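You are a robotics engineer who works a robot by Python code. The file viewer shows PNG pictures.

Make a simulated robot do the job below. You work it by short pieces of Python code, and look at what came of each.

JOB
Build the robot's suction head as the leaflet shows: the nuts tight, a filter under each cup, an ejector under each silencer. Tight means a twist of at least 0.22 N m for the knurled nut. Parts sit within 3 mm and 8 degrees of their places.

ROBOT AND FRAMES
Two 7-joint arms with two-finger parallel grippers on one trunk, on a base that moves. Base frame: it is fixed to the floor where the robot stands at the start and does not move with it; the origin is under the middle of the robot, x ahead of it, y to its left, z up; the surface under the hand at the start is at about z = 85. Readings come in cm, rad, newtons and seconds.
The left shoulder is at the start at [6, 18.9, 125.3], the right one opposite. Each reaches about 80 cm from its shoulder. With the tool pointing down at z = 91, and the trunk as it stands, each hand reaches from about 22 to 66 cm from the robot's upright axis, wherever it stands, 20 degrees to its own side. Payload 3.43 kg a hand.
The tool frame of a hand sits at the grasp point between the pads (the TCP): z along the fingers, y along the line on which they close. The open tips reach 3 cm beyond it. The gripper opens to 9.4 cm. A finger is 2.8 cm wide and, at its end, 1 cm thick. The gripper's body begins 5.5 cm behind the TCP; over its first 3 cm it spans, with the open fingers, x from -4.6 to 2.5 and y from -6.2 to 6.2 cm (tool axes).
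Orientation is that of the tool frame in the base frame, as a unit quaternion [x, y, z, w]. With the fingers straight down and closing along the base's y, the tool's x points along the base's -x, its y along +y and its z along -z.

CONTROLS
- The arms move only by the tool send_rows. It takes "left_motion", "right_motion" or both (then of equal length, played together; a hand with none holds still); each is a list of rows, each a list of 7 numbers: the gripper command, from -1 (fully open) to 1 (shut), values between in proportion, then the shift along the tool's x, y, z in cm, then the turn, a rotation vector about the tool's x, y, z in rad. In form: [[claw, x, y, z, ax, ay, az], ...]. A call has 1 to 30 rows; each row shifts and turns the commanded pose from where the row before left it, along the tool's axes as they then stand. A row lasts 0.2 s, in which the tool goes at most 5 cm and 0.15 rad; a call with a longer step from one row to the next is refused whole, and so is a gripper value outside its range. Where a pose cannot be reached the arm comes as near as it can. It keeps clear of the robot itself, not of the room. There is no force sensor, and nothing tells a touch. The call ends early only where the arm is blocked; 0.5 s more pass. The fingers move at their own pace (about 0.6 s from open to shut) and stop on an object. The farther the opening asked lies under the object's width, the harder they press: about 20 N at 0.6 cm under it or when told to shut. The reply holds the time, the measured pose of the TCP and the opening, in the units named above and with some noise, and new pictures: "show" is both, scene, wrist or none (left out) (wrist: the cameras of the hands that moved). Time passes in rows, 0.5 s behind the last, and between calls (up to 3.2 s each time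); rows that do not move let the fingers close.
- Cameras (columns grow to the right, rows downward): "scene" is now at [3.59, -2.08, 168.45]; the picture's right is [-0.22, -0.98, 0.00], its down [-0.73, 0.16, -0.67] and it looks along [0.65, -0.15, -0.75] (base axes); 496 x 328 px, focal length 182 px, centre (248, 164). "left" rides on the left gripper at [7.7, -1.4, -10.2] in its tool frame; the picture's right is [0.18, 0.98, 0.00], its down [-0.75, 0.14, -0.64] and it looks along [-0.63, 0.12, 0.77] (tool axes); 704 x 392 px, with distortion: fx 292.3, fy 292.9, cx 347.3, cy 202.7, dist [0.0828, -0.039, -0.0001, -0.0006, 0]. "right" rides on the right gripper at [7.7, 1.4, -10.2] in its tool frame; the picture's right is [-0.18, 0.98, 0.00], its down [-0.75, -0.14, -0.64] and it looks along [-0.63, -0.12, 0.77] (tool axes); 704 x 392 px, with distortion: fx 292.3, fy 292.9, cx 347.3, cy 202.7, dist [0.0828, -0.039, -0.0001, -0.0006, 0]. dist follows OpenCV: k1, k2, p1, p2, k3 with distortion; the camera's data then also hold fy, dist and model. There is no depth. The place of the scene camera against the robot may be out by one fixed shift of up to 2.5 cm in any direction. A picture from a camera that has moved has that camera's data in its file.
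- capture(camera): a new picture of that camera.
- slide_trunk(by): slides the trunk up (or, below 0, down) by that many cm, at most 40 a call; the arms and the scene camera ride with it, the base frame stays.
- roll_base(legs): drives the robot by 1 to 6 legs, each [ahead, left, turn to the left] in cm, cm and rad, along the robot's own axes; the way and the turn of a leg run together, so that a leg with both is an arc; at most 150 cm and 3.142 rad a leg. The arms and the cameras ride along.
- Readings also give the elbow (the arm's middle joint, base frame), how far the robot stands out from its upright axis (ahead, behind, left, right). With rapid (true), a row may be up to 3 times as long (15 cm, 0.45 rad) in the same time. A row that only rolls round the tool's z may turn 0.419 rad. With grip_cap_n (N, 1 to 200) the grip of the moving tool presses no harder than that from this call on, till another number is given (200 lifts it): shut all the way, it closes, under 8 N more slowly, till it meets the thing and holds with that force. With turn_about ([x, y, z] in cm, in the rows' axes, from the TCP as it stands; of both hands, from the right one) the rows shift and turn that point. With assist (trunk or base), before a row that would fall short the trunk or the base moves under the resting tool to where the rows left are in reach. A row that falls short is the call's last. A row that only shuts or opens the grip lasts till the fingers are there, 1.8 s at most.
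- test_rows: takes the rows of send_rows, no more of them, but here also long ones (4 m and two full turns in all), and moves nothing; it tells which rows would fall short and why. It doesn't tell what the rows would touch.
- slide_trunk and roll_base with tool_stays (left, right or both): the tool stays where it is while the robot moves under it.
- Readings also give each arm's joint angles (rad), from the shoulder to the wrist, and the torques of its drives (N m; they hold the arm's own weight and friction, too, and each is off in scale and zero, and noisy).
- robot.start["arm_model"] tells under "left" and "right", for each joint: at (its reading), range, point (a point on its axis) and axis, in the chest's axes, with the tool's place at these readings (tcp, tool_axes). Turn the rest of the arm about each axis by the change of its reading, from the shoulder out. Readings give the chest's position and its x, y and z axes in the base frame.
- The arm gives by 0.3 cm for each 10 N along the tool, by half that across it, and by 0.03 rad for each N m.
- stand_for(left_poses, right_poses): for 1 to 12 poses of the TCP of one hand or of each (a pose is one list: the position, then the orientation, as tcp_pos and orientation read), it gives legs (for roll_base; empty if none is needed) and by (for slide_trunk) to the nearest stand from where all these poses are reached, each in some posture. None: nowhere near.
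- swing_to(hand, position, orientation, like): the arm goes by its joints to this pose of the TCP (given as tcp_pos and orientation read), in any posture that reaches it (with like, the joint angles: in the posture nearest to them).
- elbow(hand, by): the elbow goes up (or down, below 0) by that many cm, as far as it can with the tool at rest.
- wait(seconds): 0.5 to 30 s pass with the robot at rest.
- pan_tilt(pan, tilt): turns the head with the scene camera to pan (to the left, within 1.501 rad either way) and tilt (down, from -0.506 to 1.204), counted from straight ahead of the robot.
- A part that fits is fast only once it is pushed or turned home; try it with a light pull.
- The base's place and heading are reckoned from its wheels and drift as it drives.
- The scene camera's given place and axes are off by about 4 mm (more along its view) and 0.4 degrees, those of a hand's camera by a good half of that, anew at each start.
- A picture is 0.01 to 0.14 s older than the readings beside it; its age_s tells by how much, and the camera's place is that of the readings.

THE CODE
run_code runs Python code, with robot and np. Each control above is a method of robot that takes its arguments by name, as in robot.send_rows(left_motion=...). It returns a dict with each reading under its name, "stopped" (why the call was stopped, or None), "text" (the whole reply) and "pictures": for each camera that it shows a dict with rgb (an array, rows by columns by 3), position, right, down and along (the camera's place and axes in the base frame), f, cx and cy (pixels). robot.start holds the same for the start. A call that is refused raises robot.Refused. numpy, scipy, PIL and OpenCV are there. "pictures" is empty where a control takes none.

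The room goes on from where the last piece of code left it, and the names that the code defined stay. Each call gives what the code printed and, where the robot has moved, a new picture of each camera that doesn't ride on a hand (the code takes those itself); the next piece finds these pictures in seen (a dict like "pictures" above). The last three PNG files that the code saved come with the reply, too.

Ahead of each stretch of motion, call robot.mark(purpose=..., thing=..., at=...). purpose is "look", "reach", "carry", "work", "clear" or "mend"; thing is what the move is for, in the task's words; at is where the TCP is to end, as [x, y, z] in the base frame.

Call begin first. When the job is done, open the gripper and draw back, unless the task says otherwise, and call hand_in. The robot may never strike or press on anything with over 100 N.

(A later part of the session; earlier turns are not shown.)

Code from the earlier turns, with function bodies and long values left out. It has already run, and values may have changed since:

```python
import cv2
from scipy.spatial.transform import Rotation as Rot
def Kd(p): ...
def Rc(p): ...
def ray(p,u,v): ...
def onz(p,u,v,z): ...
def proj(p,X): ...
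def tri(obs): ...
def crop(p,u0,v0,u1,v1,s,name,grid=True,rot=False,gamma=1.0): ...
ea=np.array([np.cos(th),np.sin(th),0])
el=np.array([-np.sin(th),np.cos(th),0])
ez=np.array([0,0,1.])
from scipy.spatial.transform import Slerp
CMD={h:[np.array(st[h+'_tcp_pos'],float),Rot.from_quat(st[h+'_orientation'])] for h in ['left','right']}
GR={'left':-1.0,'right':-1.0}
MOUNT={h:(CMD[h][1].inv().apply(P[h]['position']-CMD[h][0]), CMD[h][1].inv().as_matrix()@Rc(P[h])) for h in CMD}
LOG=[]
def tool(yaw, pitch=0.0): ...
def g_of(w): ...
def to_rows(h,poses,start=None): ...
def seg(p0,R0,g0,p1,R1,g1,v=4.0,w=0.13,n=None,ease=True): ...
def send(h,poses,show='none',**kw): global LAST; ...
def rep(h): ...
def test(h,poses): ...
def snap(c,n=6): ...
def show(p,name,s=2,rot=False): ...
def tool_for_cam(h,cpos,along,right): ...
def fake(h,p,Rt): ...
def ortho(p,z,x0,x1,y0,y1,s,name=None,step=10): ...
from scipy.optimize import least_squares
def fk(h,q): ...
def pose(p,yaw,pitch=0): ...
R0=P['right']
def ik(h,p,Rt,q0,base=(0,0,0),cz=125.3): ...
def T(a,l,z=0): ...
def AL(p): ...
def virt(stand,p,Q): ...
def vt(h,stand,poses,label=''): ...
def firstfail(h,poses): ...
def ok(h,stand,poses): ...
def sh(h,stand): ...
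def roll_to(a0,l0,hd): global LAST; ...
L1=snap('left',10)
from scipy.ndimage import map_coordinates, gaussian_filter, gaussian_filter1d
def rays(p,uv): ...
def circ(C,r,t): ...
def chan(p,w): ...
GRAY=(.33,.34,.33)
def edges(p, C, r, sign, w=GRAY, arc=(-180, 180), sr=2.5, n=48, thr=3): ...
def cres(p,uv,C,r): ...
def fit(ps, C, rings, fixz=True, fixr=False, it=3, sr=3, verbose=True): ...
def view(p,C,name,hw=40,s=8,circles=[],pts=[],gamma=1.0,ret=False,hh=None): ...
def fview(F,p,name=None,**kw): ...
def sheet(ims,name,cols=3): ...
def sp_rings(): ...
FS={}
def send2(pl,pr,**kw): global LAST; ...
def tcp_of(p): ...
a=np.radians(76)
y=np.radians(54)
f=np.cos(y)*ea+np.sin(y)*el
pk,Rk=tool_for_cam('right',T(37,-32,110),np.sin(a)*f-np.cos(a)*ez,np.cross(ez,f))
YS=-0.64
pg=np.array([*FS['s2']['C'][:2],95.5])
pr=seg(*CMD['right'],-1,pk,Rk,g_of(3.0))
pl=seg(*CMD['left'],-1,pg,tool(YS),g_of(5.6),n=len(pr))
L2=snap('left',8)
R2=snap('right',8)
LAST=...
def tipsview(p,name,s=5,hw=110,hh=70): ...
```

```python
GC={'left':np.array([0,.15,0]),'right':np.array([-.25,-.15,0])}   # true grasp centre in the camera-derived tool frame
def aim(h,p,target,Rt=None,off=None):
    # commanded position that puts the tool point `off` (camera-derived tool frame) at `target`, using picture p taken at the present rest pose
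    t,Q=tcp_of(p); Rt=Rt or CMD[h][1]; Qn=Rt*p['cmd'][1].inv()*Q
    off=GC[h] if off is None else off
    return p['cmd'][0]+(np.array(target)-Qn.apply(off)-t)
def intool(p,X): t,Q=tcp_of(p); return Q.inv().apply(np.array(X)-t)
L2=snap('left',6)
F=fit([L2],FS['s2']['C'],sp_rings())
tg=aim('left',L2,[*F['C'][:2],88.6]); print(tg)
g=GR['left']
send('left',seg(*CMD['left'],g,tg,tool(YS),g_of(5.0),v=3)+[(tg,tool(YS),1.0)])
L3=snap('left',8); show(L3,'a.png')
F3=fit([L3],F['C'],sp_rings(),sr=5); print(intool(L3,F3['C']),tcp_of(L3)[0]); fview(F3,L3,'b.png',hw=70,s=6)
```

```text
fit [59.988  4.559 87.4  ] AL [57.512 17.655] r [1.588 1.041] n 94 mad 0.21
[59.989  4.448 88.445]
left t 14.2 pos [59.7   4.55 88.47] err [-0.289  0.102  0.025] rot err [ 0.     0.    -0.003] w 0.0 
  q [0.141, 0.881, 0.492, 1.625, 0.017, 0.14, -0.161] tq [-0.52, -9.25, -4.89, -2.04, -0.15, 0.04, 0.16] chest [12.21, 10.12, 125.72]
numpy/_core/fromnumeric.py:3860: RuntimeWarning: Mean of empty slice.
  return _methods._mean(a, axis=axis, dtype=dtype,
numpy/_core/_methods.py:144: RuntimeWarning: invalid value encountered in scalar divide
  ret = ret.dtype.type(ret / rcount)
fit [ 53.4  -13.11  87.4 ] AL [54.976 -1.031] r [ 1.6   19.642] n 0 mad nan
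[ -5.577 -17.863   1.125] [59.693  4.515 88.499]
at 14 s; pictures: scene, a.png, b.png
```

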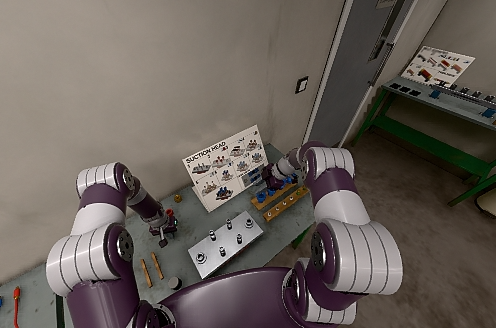

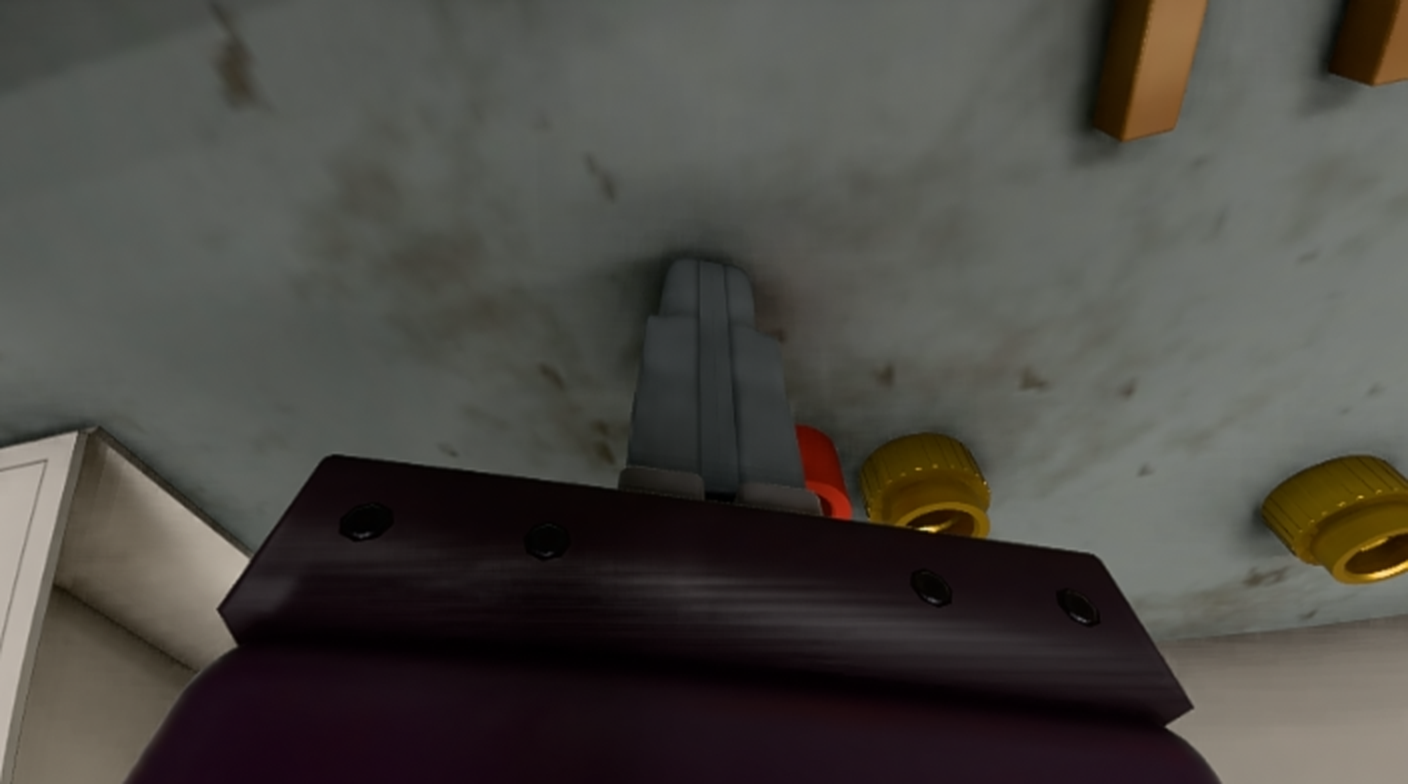

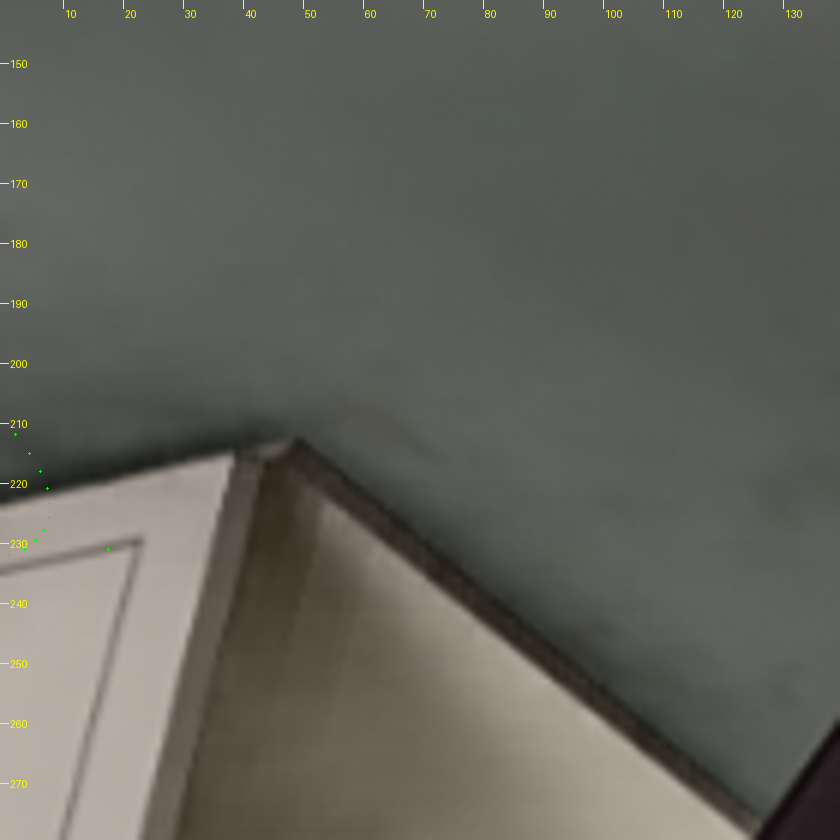

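```python
R3=snap('right',8); S3=snap('scene',12)
sheet([crop(R2,300,110,470,200,7,'_t.jpg',rot=True,grid=False),crop(R3,300,110,470,200,7,'_t.jpg',rot=True,grid=False)],'a.png',cols=1)
crop(S3,110,180,230,290,10,'b.png')
crop(L3,290,110,510,280,6,'c.png')
print(LAST['text'])
print(onz(L3,408,216,85),onz(L3,420,250,87.4),proj(L3,[FS['s3']['C'],FS['s2']['C']]))
```

```text
time_s: 14.2
left_tcp_pos: [59.7, 4.55, 88.47]
left_orientation: [0.316, 0.949, 0.0, 0.0]
left_grip_width: 0.0
left_joint angles: [0.141, 0.881, 0.492, 1.625, 0.017, 0.14, -0.161]
left_joint torques: [-0.52, -9.25, -4.89, -2.04, -0.15, 0.04, 0.16]
left_elbow: [53.26, 8.1, 135.45]
right_tcp_pos: [38.01, -31.48, 106.05]
right_orientation: [-0.418, 0.855, 0.08, 0.297]
right_grip_width: 2.99
right_joint angles: [0.283, 0.14, 1.241, 1.049, 0.805, 0.946, -2.398]
right_joint torques: [0.01, -11.37, -9.23, -3.82, 0.46, 0.38, -0.05]
right_elbow: [16.39, -23.05, 140.85]
left joints allow a turn about the tool's z of: [2.793, -3.142]
trunk travel left (down, up): [-82.7, 16.3]
robot x, y, heading: [11.9, 10.02, -0.641]
stands out: [50.1, 25.8, 28.7, 35.9]
chest position: [12.21, 10.12, 125.72]
chest axes: [[0.8013, -0.5982, -0.0019], [0.5982, 0.8013, 0.0001], [0.0015, -0.0012, 1.0]]
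head pan, tilt: [-0.222, 0.841]
[65.631  5.908 85.   ] [66.183  6.039 87.4  ] [[342.148 309.321]
 [351.866 179.845]]
at 14 s; pictures: a.png, b.png, c.png
```

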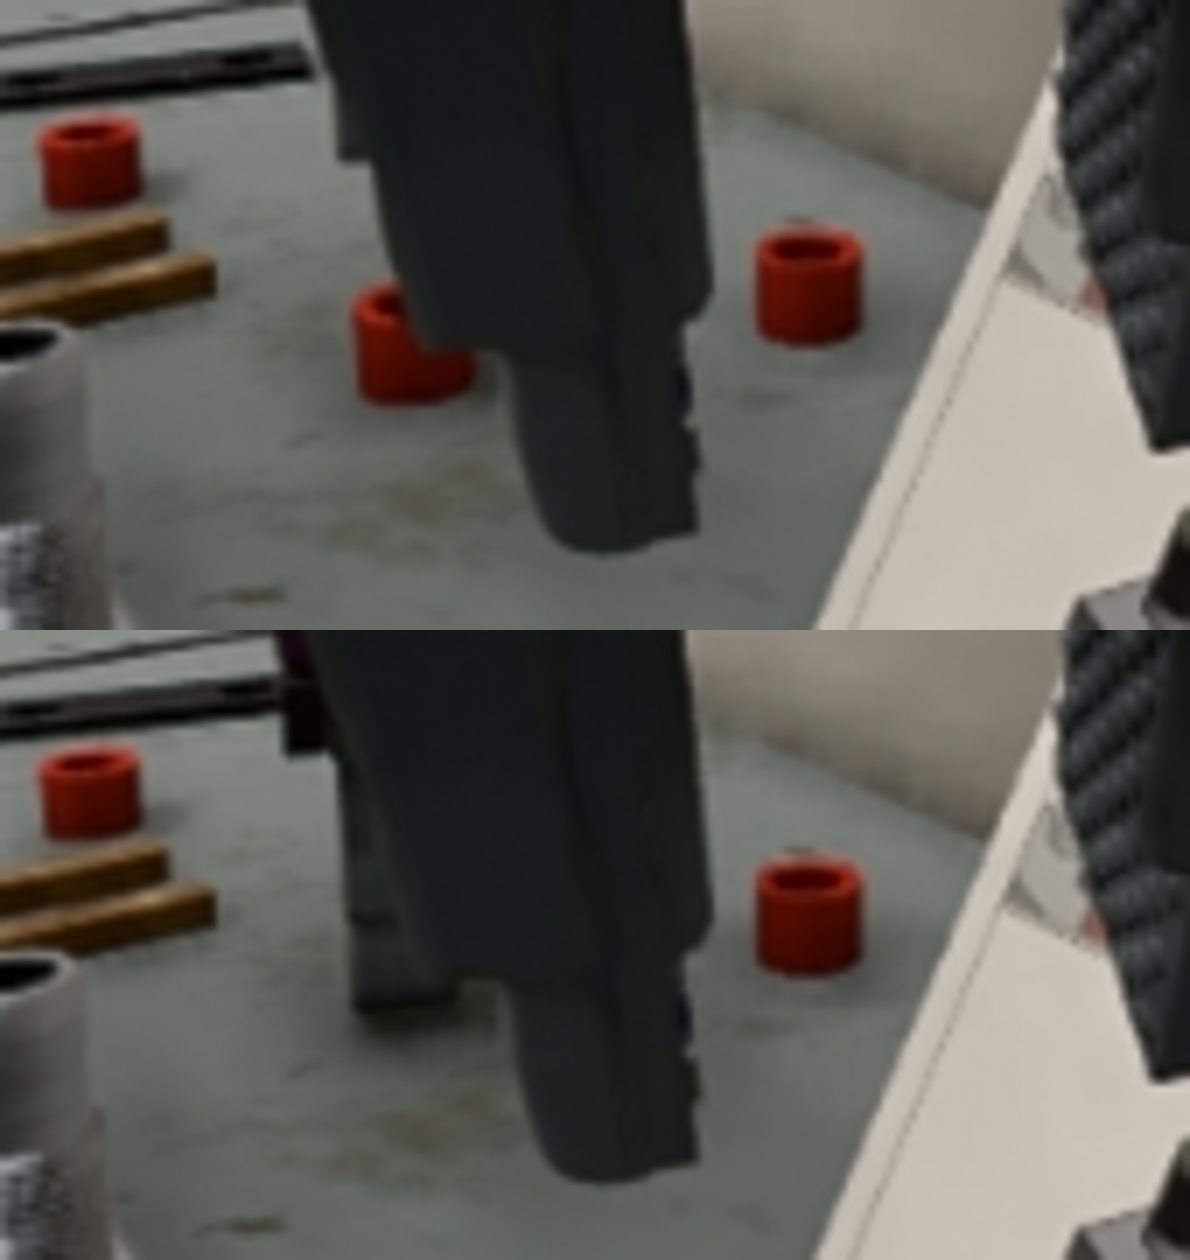

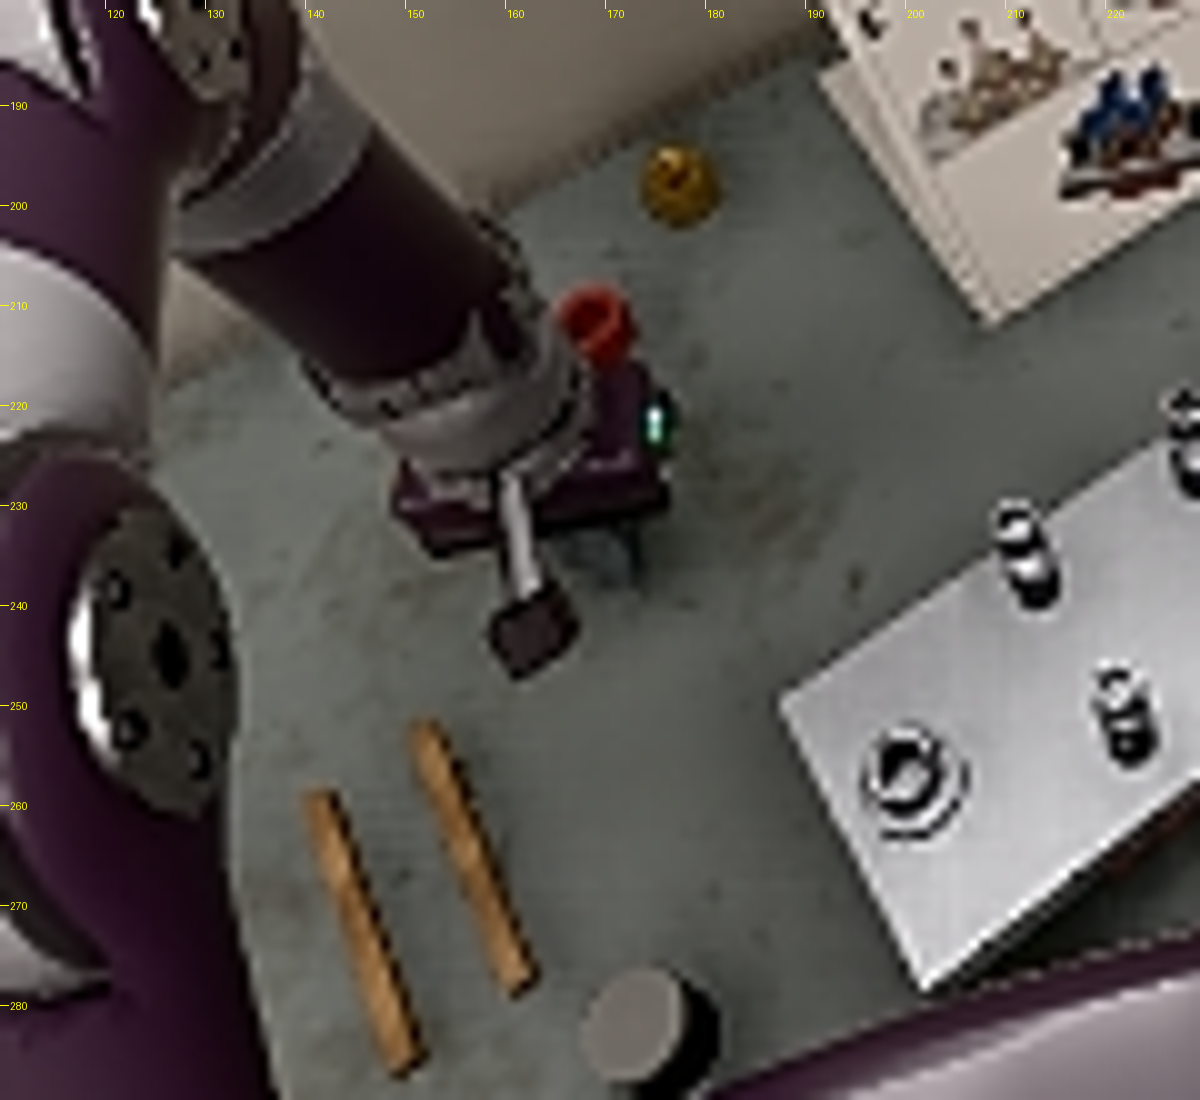

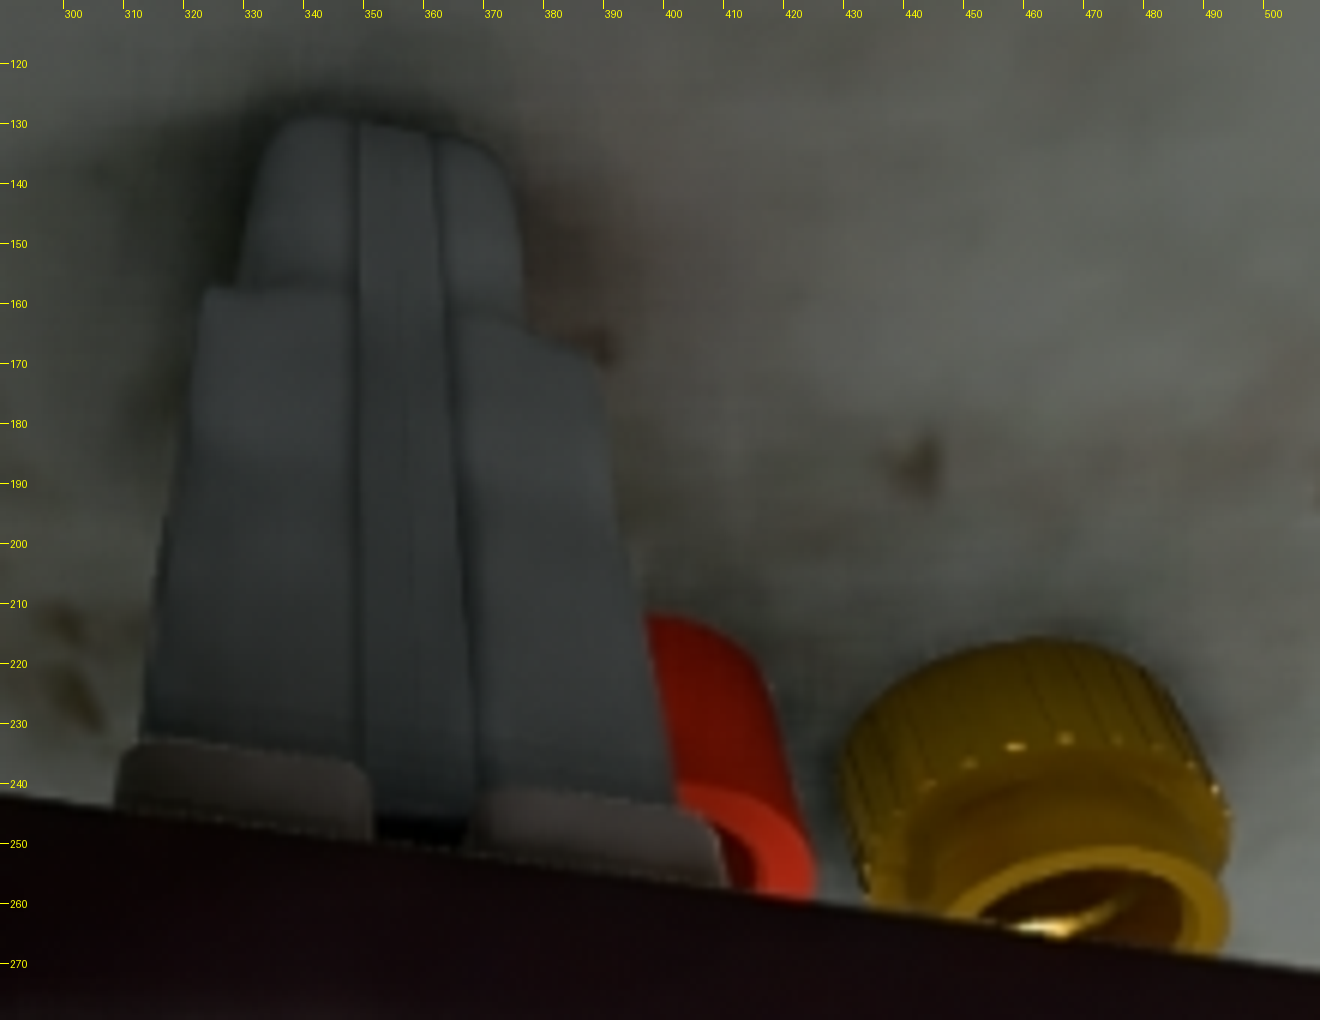

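```python
def orthoF(p,z,x0,x1,y0,y1,s,img):
    xs=x1-np.arange(int((x1-x0)*s))/s; ys=y1-np.arange(int((y1-y0)*s))/s
    X,Y=np.meshgrid(xs,ys,indexing='ij'); Pw=np.stack([X.ravel(),Y.ravel(),np.full(X.size,z)],1)
    Xc=(Pw-p['position'])@Rc(p); K,d=Kd(p); zc=np.maximum(Xc[:,2],1e-3); x=Xc[:,0]/zc; y=Xc[:,1]/zc; r2=x*x+y*y
    f=1+d[0]*r2+d[1]*r2*r2; xd=x*f+2*d[2]*x*y+d[3]*(r2+2*x*x); yd=y*f+d[2]*(r2+2*y*y)+2*d[3]*x*y
    u=K[0,0]*xd+K[0,2]; v=K[1,1]*yd+K[1,2]; bad=(r2>2.0)|(Xc[:,2]<=0); u[bad]=-10
    u=u.reshape(X.shape).astype(np.float32); v=v.reshape(X.shape).astype(np.float32)
    return [cv2.remap(i,u,v,cv2.INTER_CUBIC if k==0 else cv2.INTER_NEAREST) for k,i in enumerate(img)],X,Y
def gripmask(p):
    t,Q=tcp_of(p); m=np.ones(p['rgb'].shape[:2],np.uint8); w=p.get('w',9.4)/2
    for sg in (-1,1):
        pts=[t+Q.apply([x,sg*(w+y),z]) for x in (-1.8,1.8) for y,z in ((-.4,3.3),(1.4,3.3),(2.3,1),(2.9,-5.5),(-.5,-5.5))]
        cv2.fillConvexPoly(m,cv2.convexHull(proj(p,pts).astype(np.int32)),0)
    poly=[(160,220),(560,268),(610,360),(610,392),(50,392),(100,300)]
    if p['name']=='right': poly=[(696-u,v) for u,v in poly]
    cv2.fillConvexPoly(m,cv2.convexHull(np.array(poly,np.int32)),0); return m
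def tmask(p):
    a=gaussian_filter(p['rgb'].astype(np.float32),(1,1,0)); g=a.mean(2); sat=(a.max(2)-a.min(2))/(g+1)
    m=((sat<.3)&(g>35)).astype(np.uint8)&gripmask(p); m[:2]=0;m[-2:]=0;m[:,:2]=0;m[:,-2:]=0
    return cv2.erode(m,np.ones((7,7),np.uint8))
def tableok(X,Y):
    a=X*ea[0]+Y*ea[1]; l=X*el[0]+Y*el[1]
    return (a>25)&(a<76.5)&(l<60)&(l>-58)&~((l<1)&(a>54))&~((a<50)&(a>29)&(l<17)&(l>-19))
def tmatch(p,q,z=85.0,s=14,hw=20,sr=9,step=16,th=.8):
    c=onz(p,352,120,z); box=(c[0]-28,c[0]+28,c[1]-30,c[1]+30); O=[]
    for im in (p,q):
        (g,m),X,Y=orthoF(im,z,*box,s,[np.log(chan(im,GRAY)+5),tmask(im)]); m=(m*tableok(X,Y)).astype(np.float32)
        hp=gaussian_filter(g,1.3)-gaussian_filter(g*m,7)/np.maximum(gaussian_filter(m,7),1e-3); O.append((hp.astype(np.float32),m))
    (a,ma),(b,mb)=O; out=[]
    for i in range(hw+sr,a.shape[0]-hw-sr,step):
        for j in range(hw+sr,a.shape[1]-hw-sr,step):
            if ma[i-hw:i+hw+1,j-hw:j+hw+1].min()<1 or mb[i-hw-3:i+hw+4,j-hw-3:j+hw+4].min()<1: continue
            tp=a[i-hw:i+hw+1,j-hw:j+hw+1]
            if tp.std()<.008: continue
            r=cv2.matchTemplate(b[i-hw-sr:i+hw+sr+1,j-hw-sr:j+hw+sr+1],tp,cv2.TM_CCOEFF_NORMED); k=np.unravel_index(r.argmax(),r.shape)
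            if r[k]<th or min(k)<1 or max(k)>2*sr-1: continue
            di=.5*(r[k[0]-1,k[1]]-r[k[0]+1,k[1]])/(r[k[0]-1,k[1]]-2*r[k]+r[k[0]+1,k[1]]); dj=.5*(r[k[0],k[1]-1]-r[k[0],k[1]+1])/(r[k[0],k[1]-1]-2*r[k]+r[k[0],k[1]+1])
            X0=np.array([X[i,j],Y[i,j],z]); X1=X0-np.array([k[0]+di-sr,k[1]+dj-sr,0])/s
            out.append(np.r_[proj(p,X0)[0],proj(q,X1)[0],X0[:2],X1[:2]-X0[:2]])
    return np.array(out)
def moved(p,d):
    q=dict(p); C=Rot.from_rotvec(d[3:]).as_matrix()@Rc(p); q.update(position=p['position']+d[:3],right=C[:,0],down=C[:,1],along=C[:,2]); return q
def hit(p,uv,z):
    D=rays(p,uv); return p['position']+D*((z-p['position'][2])/D[:,2])[:,None]
def relpose(p,q,z=85.0):
    M=tmatch(p,q,z); X=hit(p,M[:,:2],z)
    s=least_squares(lambda d:(proj(moved(q,d),X)-M[:,2:4]).ravel(),np.zeros(6),loss='cauchy',f_scale=.4,x_scale=[1,1,1,.05,.05,.05])
    print('n',len(M),'mean shift',M[:,6:].mean(0),'corr',s.x[:3],s.x[3:]*1000,'mad %.2f'%np.median(np.abs(s.fun))); return s.x
for p,q in [(L1,L2),(L2,L3),(L1,L3)]: relpose(p,q)
for p in (L1,L2,L3): print(p['cmd'][0],p['meas'][0],tcp_of(p)[0],(tcp_of(p)[1]*p['cmd'][1].inv()).as_rotvec()*1000)
```

```text
n 47 mean shift [-0.021 -0.195] corr [0.002 0.129 0.165] [-0.809  2.476  2.43 ] mad 0.07
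n 70 mean shift [-0.056  0.003] corr [-0.018 -0.001  0.107] [-1.204  0.098  0.278] mad 0.12
n 49 mean shift [-0.091 -0.172] corr [-0.035  0.126  0.215] [-0.504  2.613  1.193] mad 0.12
[ 58.28  -0.68 114.2 ] [ 58.28  -0.68 114.2 ] [ 58.176  -0.727 114.294] [ 3.19   2.191 -0.615]
[60.001  4.659 95.5  ] [59.85  4.82 95.64] [59.909  4.65  95.655] [ 1.073  1.018 -5.658]
[59.989  4.448 88.445] [59.7   4.55 88.47] [59.693  4.515 88.499] [-0.553  2.663 -5.46 ]
at 14 s; pictures: none, as the robot has not moved
```

```python
def path(h,wps,v=4.3,w=0.135,blend=3.0,start=None,n=None,vend=.35):
    # wps: list of (pos,Rot or None,grip or None); corners are rounded, speed ramps up and down
    p0,R0_=start[:2] if start else CMD[h]; g0=start[2] if start else GR[h]
    W=[(np.array(p0,float),R0_,g0)]
    for p,Q,g in wps: W.append((np.array(p,float),Q if Q is not None else W[-1][1],g if g is not None else W[-1][2]))
    cost=[max(np.linalg.norm(b[0]-a[0])/v,(a[1].inv()*b[1]).magnitude()/w,1e-3) for a,b in zip(W,W[1:])]
    kn=np.r_[0,np.cumsum(cost)]; u=np.linspace(0,kn[-1],1201)
    rel=np.array([(x[1]*W[0][1].inv()).as_rotvec() for x in W])
    Pp=np.array([np.interp(u,kn,[x[0][i] for x in W]) for i in range(3)]).T
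    Qq=Slerp(kn,Rot.concatenate([x[1] for x in W]))(u).as_quat()
    for i in range(1,len(Qq)):
        if Qq[i]@Qq[i-1]<0: Qq[i]*=-1
    G=np.interp(u,kn,[x[2] for x in W]); Z=np.c_[Pp,Qq,G]; Z0=Z.copy()
    at=lambda s: np.array([np.interp(s,u,Z0[:,i]) for i in range(8)])
    for i in range(1,len(W)-1):
        bl=blend[i-1] if isinstance(blend,(list,tuple)) else blend
        b0=min(bl/v,cost[i-1]*(.5 if i>1 else .8)); b1=min(bl/v,cost[i]*(.5 if i<len(W)-2 else .8))
        m=(u>kn[i]-b0)&(u<kn[i]+b1); t=((u[m]-kn[i]+b0)/(b0+b1))[:,None]
        Z[m]=(1-t)**2*at(kn[i]-b0)+2*t*(1-t)*at(kn[i])+t*t*at(kn[i]+b1)
    RR=Rot.from_quat(Z[:,3:7]); dc=np.maximum(np.linalg.norm(np.diff(Z[:,:3],axis=0),axis=1)/v,(RR[:-1].inv()*RR[1:]).magnitude()/w)+1e-7
    c=np.r_[0,np.cumsum(dc)]
    def prof(N): return np.minimum(np.minimum(.4+.35*np.arange(N),vend+.3*np.arange(N)[::-1]),1)
    N=1
    while prof(N).sum()<c[-1]: N+=1
    if n: N=max(N,n)
    s=np.cumsum(prof(N)); s=s/s[-1]*c[-1]; out=[]
    for x in s:
        z=np.array([np.interp(x,c,Z[:,i]) for i in range(8)]); out.append((z[:3],Rot.from_quat(z[3:7]),float(np.clip(z[7],-1,1))))
    out[-1]=(W[-1][0],W[-1][1],W[-1][2]); return out
def go(h,wps,send_kw={},**kw):
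    pp=path(h,wps,**kw); r=robot.test_rows(**{h+'_motion':to_rows(h,pp[:30])})
    if 'every row' not in r['text']: print(r['text']); raise RuntimeError('not in reach')
    return send(h,pp,**send_kw)
def grip(h,g,cap=None):
    kw={'grip_cap_n':cap} if cap else {}
    return send(h,[(CMD[h][0],CMD[h][1],g)],**kw)
UP=np.array([0,0,1.])
c3=FS['s3']['C']
robot.mark(purpose='mend',thing='spacer',at=[c3[0],c3[1],88.5])
go('left',[(CMD['left'][0]+5*UP,None,g_of(2.5)),([c3[0],c3[1],94],None,g_of(5.4))])
L4=snap('left',8); show(L4,'a.png')
F=fit([L4],c3,sp_rings(),sr=5); print(intool(L4,F['C']),tcp_of(L4)[0])
relpose(L1,L4); relpose(L2,L4)
```

```text
left t 15.8 pos [69.83 -0.61 94.08] err [-0.04   0.231  0.08 ] rot err [0.002 0.006 0.003] w 5.4 
  q [0.147, 1.005, 0.264, 1.295, 0.003, 0.581, -0.143] tq [-0.35, -11.14, -5.92, -4.04, -0.13, 0.12, 0.1] chest [12.26, 10.09, 125.72]
fit [69.948 -0.828 87.4  ] AL [68.413 14.593] r [1.589 1.041] n 94 mad 0.24
[-0.214 -0.028  6.755] [69.842 -0.693 94.156]
n 17 mean shift [ 0.039 -0.041] corr [-0.095 -0.006  0.111] [ 1.01   0.542 -0.309] mad 0.07
n 4 mean shift [0.074 0.142] corr [26.903 -0.988  1.434] [ -5.125 818.683 585.137] mad 0.09
at 16 s; pictures: scene, a.png
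```

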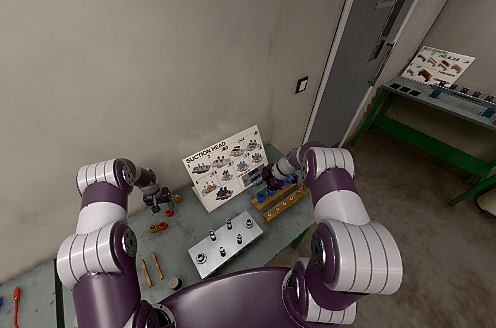

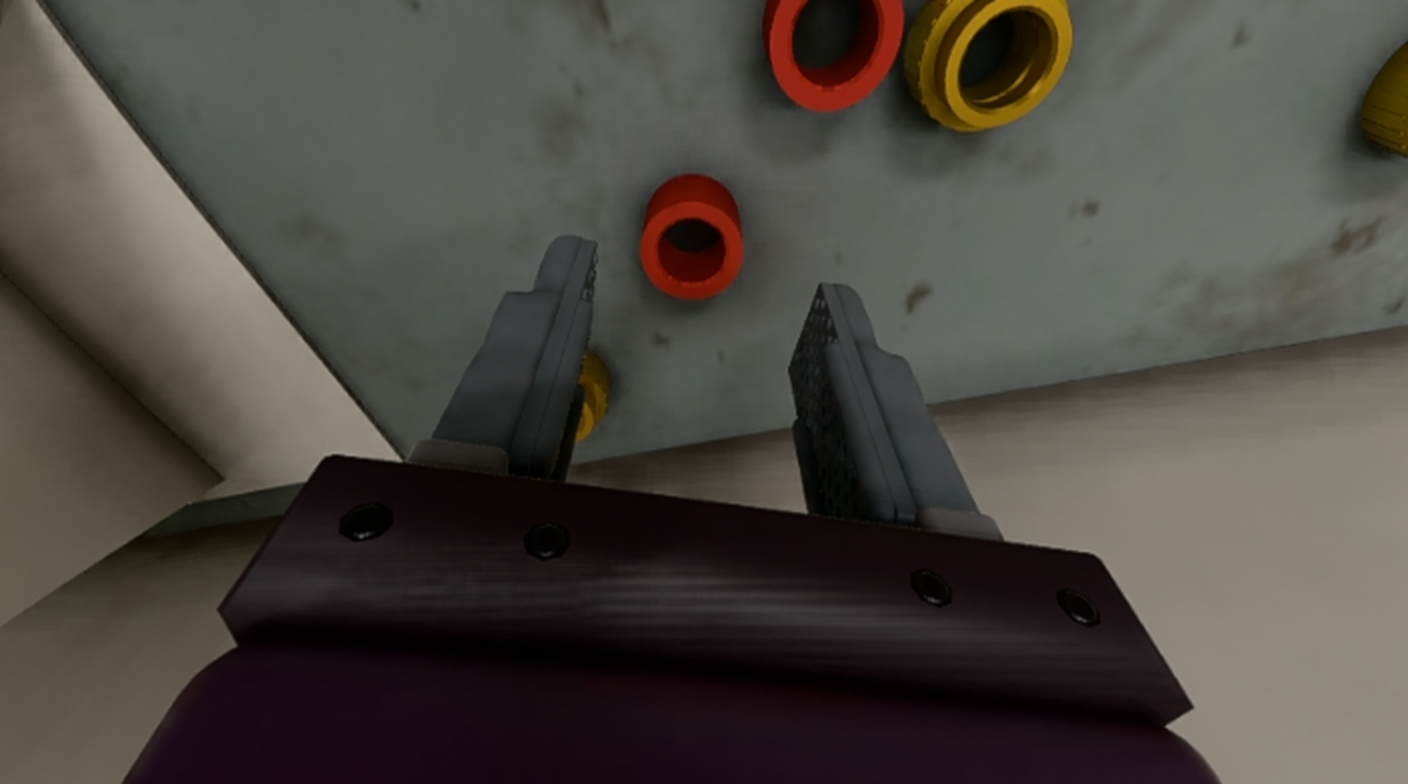

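```python
F2=fit([L4],onz(L4,417,15,87.4),sp_rings(),sr=5); FS['s2']=F2
tg=aim('left',L4,[*F['C'][:2],88.5]); print(tg)
robot.mark(purpose='reach',thing='spacer',at=tg.tolist())
go('left',[(tg,None,g_of(4.4))],v=3)
L5=snap('left',8)
F5=fit([L5],F['C'],sp_rings(),sr=5); print(intool(L5,F5['C']),tcp_of(L5)[0]); fview(F5,L5,'b.png',hw=90,s=6)
```

```text
fit [66.555  4.703 87.4  ] AL [63.886 19.242] r [1.594 1.033] n 64 mad 0.11
[69.886 -1.096 88.344]
left t 17.3 pos [69.89 -0.96 88.49] err [0.004 0.136 0.146] rot err [ 0.004 -0.001  0.003] w 4.4 
  q [0.138, 1.159, 0.272, 1.185, -0.007, 0.524, -0.126] tq [-0.78, -11.38, -5.72, -4.33, -0.23, 0.0, 0.26] chest [12.23, 10.11, 125.72]
fit [69.787 -0.913 87.4  ] AL [68.275 14.475] r [1.595 1.04 ] n 93 mad 0.23
[-0.014  0.174  1.191] [69.675 -1.05  88.591]
at 17 s; pictures: scene, b.png
```

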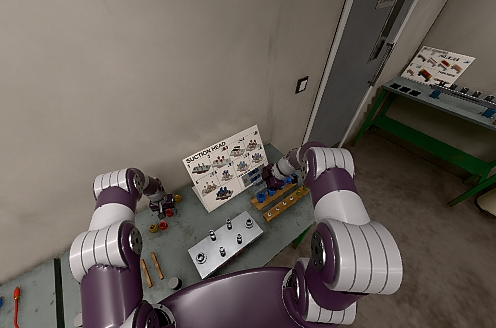

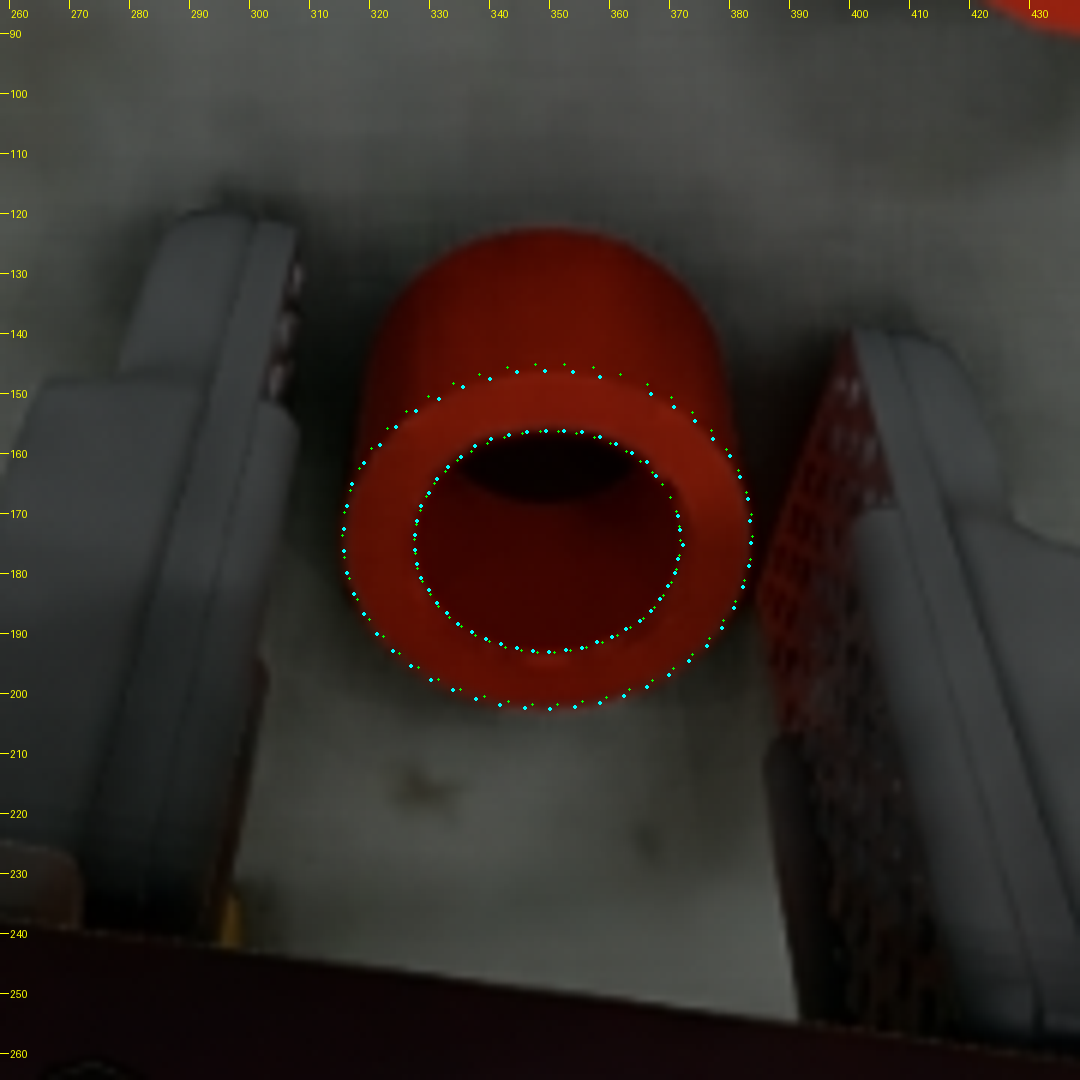

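```python
grip('left',1.0,cap=10)
L6=snap('left',8)
F6=fit([L6],F5['C'],sp_rings(),sr=5); print(intool(L6,F6['C']),tcp_of(L6)[0]); fview(F6,L6,'b.png',hw=90,s=6)
def viacmd(p):
    q=dict(p); t,Q=p['cmd']; h=p['name']; C=Q.as_matrix()@MOUNT[h][1]; q.update(position=t+Q.apply(MOUNT[h][0]),right=C[:,0],down=C[:,1],along=C[:,2]); return q
for p,q in [(L1,L2),(L2,L3),(L1,L3),(L1,L4),(L1,L5),(L4,L5),(L5,L6)]:
    try:
        relpose(p,q); relpose(viacmd(p),viacmd(q)); print()
    except Exception as e: print(e)
```

```text
left t 18.3 pos [69.91 -0.97 88.5 ] err [0.024 0.126 0.156] rot err [0.006 0.    0.003] w 3.11 
  q [0.138, 1.161, 0.271, 1.183, -0.009, 0.529, -0.124] tq [-0.43, -10.93, -6.01, -4.64, -0.14, 0.19, 0.13] chest [12.24, 10.1, 125.72]
fit [69.797 -0.914 87.4  ] AL [68.285 14.477] r [1.55  1.045] n 77 mad 0.26
[-0.002  0.173  1.202] [69.698 -1.059 88.602]
n 47 mean shift [-0.021 -0.195] corr [0.002 0.129 0.165] [-0.809  2.476  2.43 ] mad 0.07
n 43 mean shift [-0.204 -0.117] corr [0.104 0.116 0.266] [-1.234  3.523 -2.79 ] mad 0.08

n 70 mean shift [-0.056  0.003] corr [-0.018 -0.001  0.107] [-1.204  0.098  0.278] mad 0.12
n 69 mean shift [ 0.201 -0.035] corr [-0.193  0.07   0.066] [-2.153  2.003  0.614] mad 0.13

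n 49 mean shift [-0.091 -0.172] corr [-0.035  0.126  0.215] [-0.504  2.613  1.193] mad 0.12
n 48 mean shift [ 0.035 -0.133] corr [-0.154  0.192  0.217] [-2.703  3.148 -3.507] mad 0.10

n 17 mean shift [ 0.039 -0.041] corr [-0.095 -0.006  0.111] [ 1.01   0.542 -0.309] mad 0.07
n 18 mean shift [-0.035 -0.19 ] corr [0.046 0.13  0.272] [-0.127  5.541  2.597] mad 0.12

n 8 mean shift [-0.081 -0.112] corr [0.058 0.049 0.037] [1.697 0.45  1.257] mad 0.03
n 7 mean shift [-0.184 -0.246] corr [0.029 0.384 0.232] [-10.128  -0.946  -3.286] mad 0.04

n 11 mean shift [-0.116 -0.074] corr [ 0.158  0.117 -0.029] [-1.627  0.193  0.265] mad 0.05
n 11 mean shift [-0.16  -0.045] corr [-0.078  0.143  0.005] [ -6.252 -10.337  -4.216] mad 0.09

n 14 mean shift [ 0.007 -0.001] corr [-0.    -0.034  0.013] [1.732 1.055 0.272] mad 0.05
n 18 mean shift [-0.015 -0.005] corr [ 0.009 -0.031  0.01 ] [1.671 0.242 0.179] mad 0.07
at 18 s; pictures: scene, b.png
```

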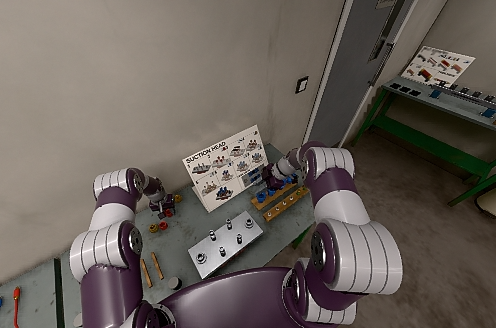

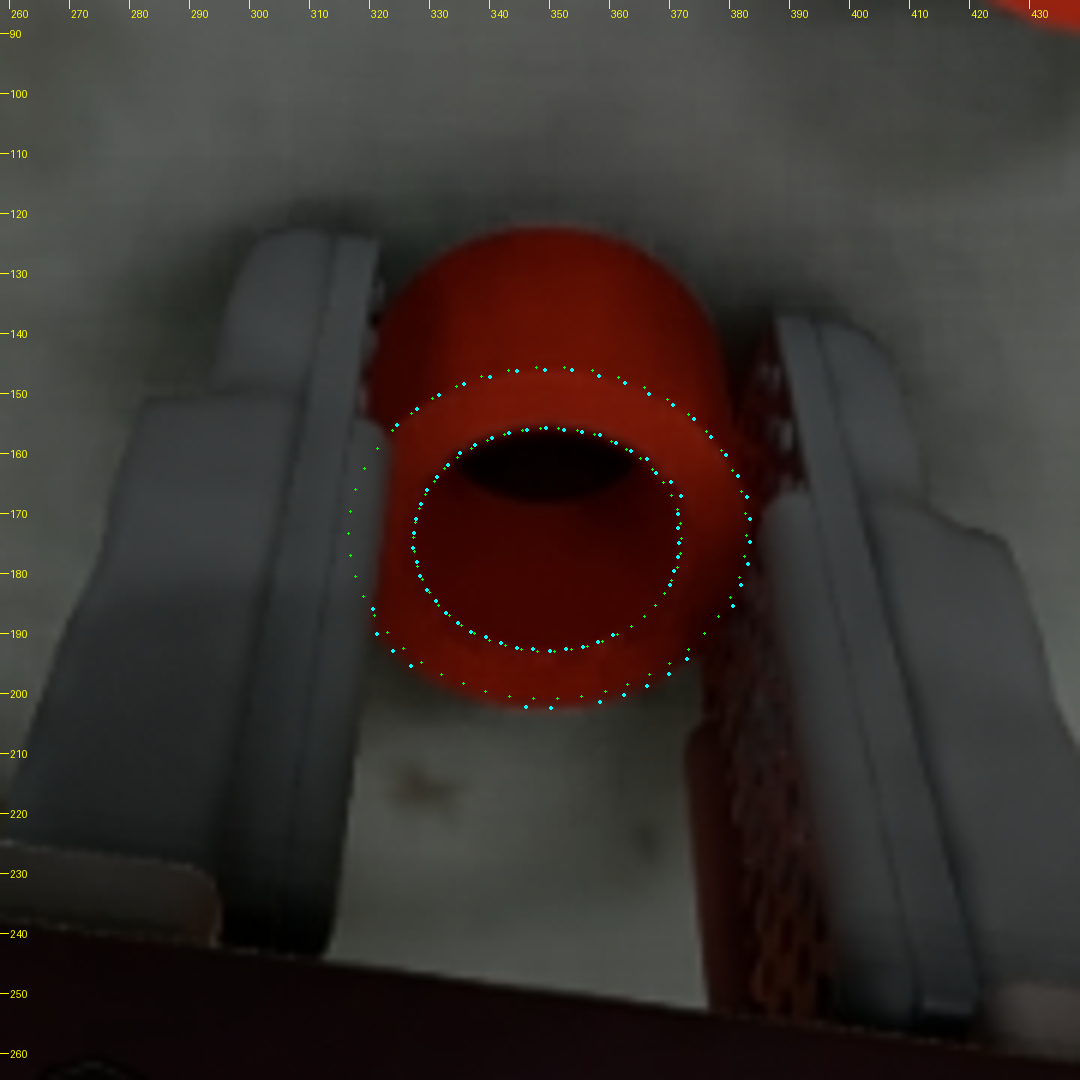

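```python
def st_rings(): return [dict(r=.62,sign=1,arc=(60,300)),dict(r=.85,sign=-1)]
ST0={}; ims=[]
for k,(u,v) in dict(FR=(350.7,84),FL=(447.5,84),BR=(349,163),BL=(428.7,163.5)).items():
    F=fit(R0,onz(R0,u,v,97.2),st_rings()); ST0[k]=F['C']; ims.append(fview(F,R0,hw=18,s=10))
uv2=dict(FR=(573.5,124.5),BR=(468,150),FL=(573,157.5),BL=(487.5,173.5))
for z in [96.5,97,97.5,98]:
    X={k:onz(R2,*uv2[k],z) for k in uv2}; X0={k:R0['position']+(ST0[k]-R0['position'])*(z-R0['position'][2])/(97.2-R0['position'][2]) for k in ST0}
    print(z,{k:AL(v)[:2] for k,v in X.items()},[ (round(np.linalg.norm(X[a]-X[b]),2),round(np.linalg.norm(X0[a]-X0[b]),2)) for a,b in [('FR','FL'),('BR','BL'),('FR','BR'),('FL','BL')]])
sheet(ims,'a.png',cols=4)
```

```text
fit [ 33.756 -12.228  97.2  ] AL [35.62  -4.495] r [0.636 0.807] n 80 mad 0.10
fit [35.442 -4.059 97.2  ] AL [35.466  3.844] r [0.625 0.82 ] n 80 mad 0.11
fit [ 41.553 -13.829  97.2  ] AL [43.578 -4.341] r [0.612 0.842] n 80 mad 0.10
fit [43.221 -5.646 97.2  ] AL [43.403  4.009] r [0.606 0.847] n 80 mad 0.09
96.5 {'FR': array([34.948, -1.387]), 'BR': array([43.605, -1.303]), 'FL': array([34.939,  7.63 ]), 'BL': array([43.504,  7.72 ])} [(np.float64(9.02), np.float64(8.56)), (np.float64(9.02), np.float64(8.58)), (np.float64(8.66), np.float64(8.17)), (np.float64(8.57), np.float64(8.15))]
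97 {'FR': array([35.025, -2.563]), 'BR': array([43.353, -2.482]), 'FL': array([35.015,  6.112]), 'BL': array([43.256,  6.199])} [(np.float64(8.67), np.float64(8.4)), (np.float64(8.68), np.float64(8.42)), (np.float64(8.33), np.float64(8.02)), (np.float64(8.24), np.float64(8.0))]
97.5 {'FR': array([35.101, -3.739]), 'BR': array([43.101, -3.661]), 'FL': array([35.092,  4.594]), 'BL': array([43.007,  4.677])} [(np.float64(8.33), np.float64(8.24)), (np.float64(8.34), np.float64(8.26)), (np.float64(8.0), np.float64(7.87)), (np.float64(7.92), np.float64(7.85))]
98 {'FR': array([35.178, -4.914]), 'BR': array([42.848, -4.84 ]), 'FL': array([35.169,  3.076]), 'BL': array([42.759,  3.156])} [(np.float64(7.99), np.float64(8.09)), (np.float64(8.0), np.float64(8.1)), (np.float64(7.67), np.float64(7.72)), (np.float64(7.59), np.float64(7.7))]
at 18 s; pictures: a.png
```

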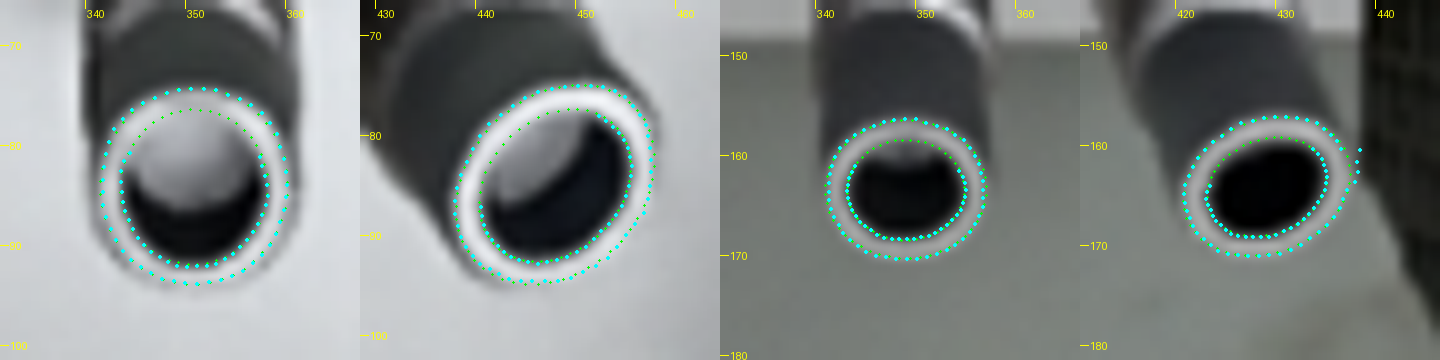

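```python
ZT=97.7
STEM={k:T(*v,ZT) for k,v in dict(FL=(35.1,4.0),FR=(35.1,-4.2),BL=(42.9,4.1),BR=(43.0,-4.1)).items()}
hv=STEM['FL']+UP*8.6
robot.mark(purpose='carry',thing='spacer',at=[*STEM['FL'][:2],93.7])
go('left',[(CMD['left'][0]+6*UP,None,None),(T(50,8,106.3),None,None),(hv,None,None)],blend=[4,8])
L7=snap('left',8); R7=snap('right',8); show(L7,'a.png'); show(R7,'b.png',rot=True)
```

```text
left t 21.3 pos [ 34.48  -3.77 106.32] err [-0.639  0.057  0.02 ] rot err [ 0.002 -0.001  0.003] w 3.11 
  q [-0.684, 0.159, 0.499, 2.182, -0.007, 0.302, 0.695] tq [-0.18, -4.75, -4.08, -3.66, -0.16, 0.21, 0.12] chest [12.09, 10.21, 125.66]
at 21 s; pictures: scene, a.png, b.png
```

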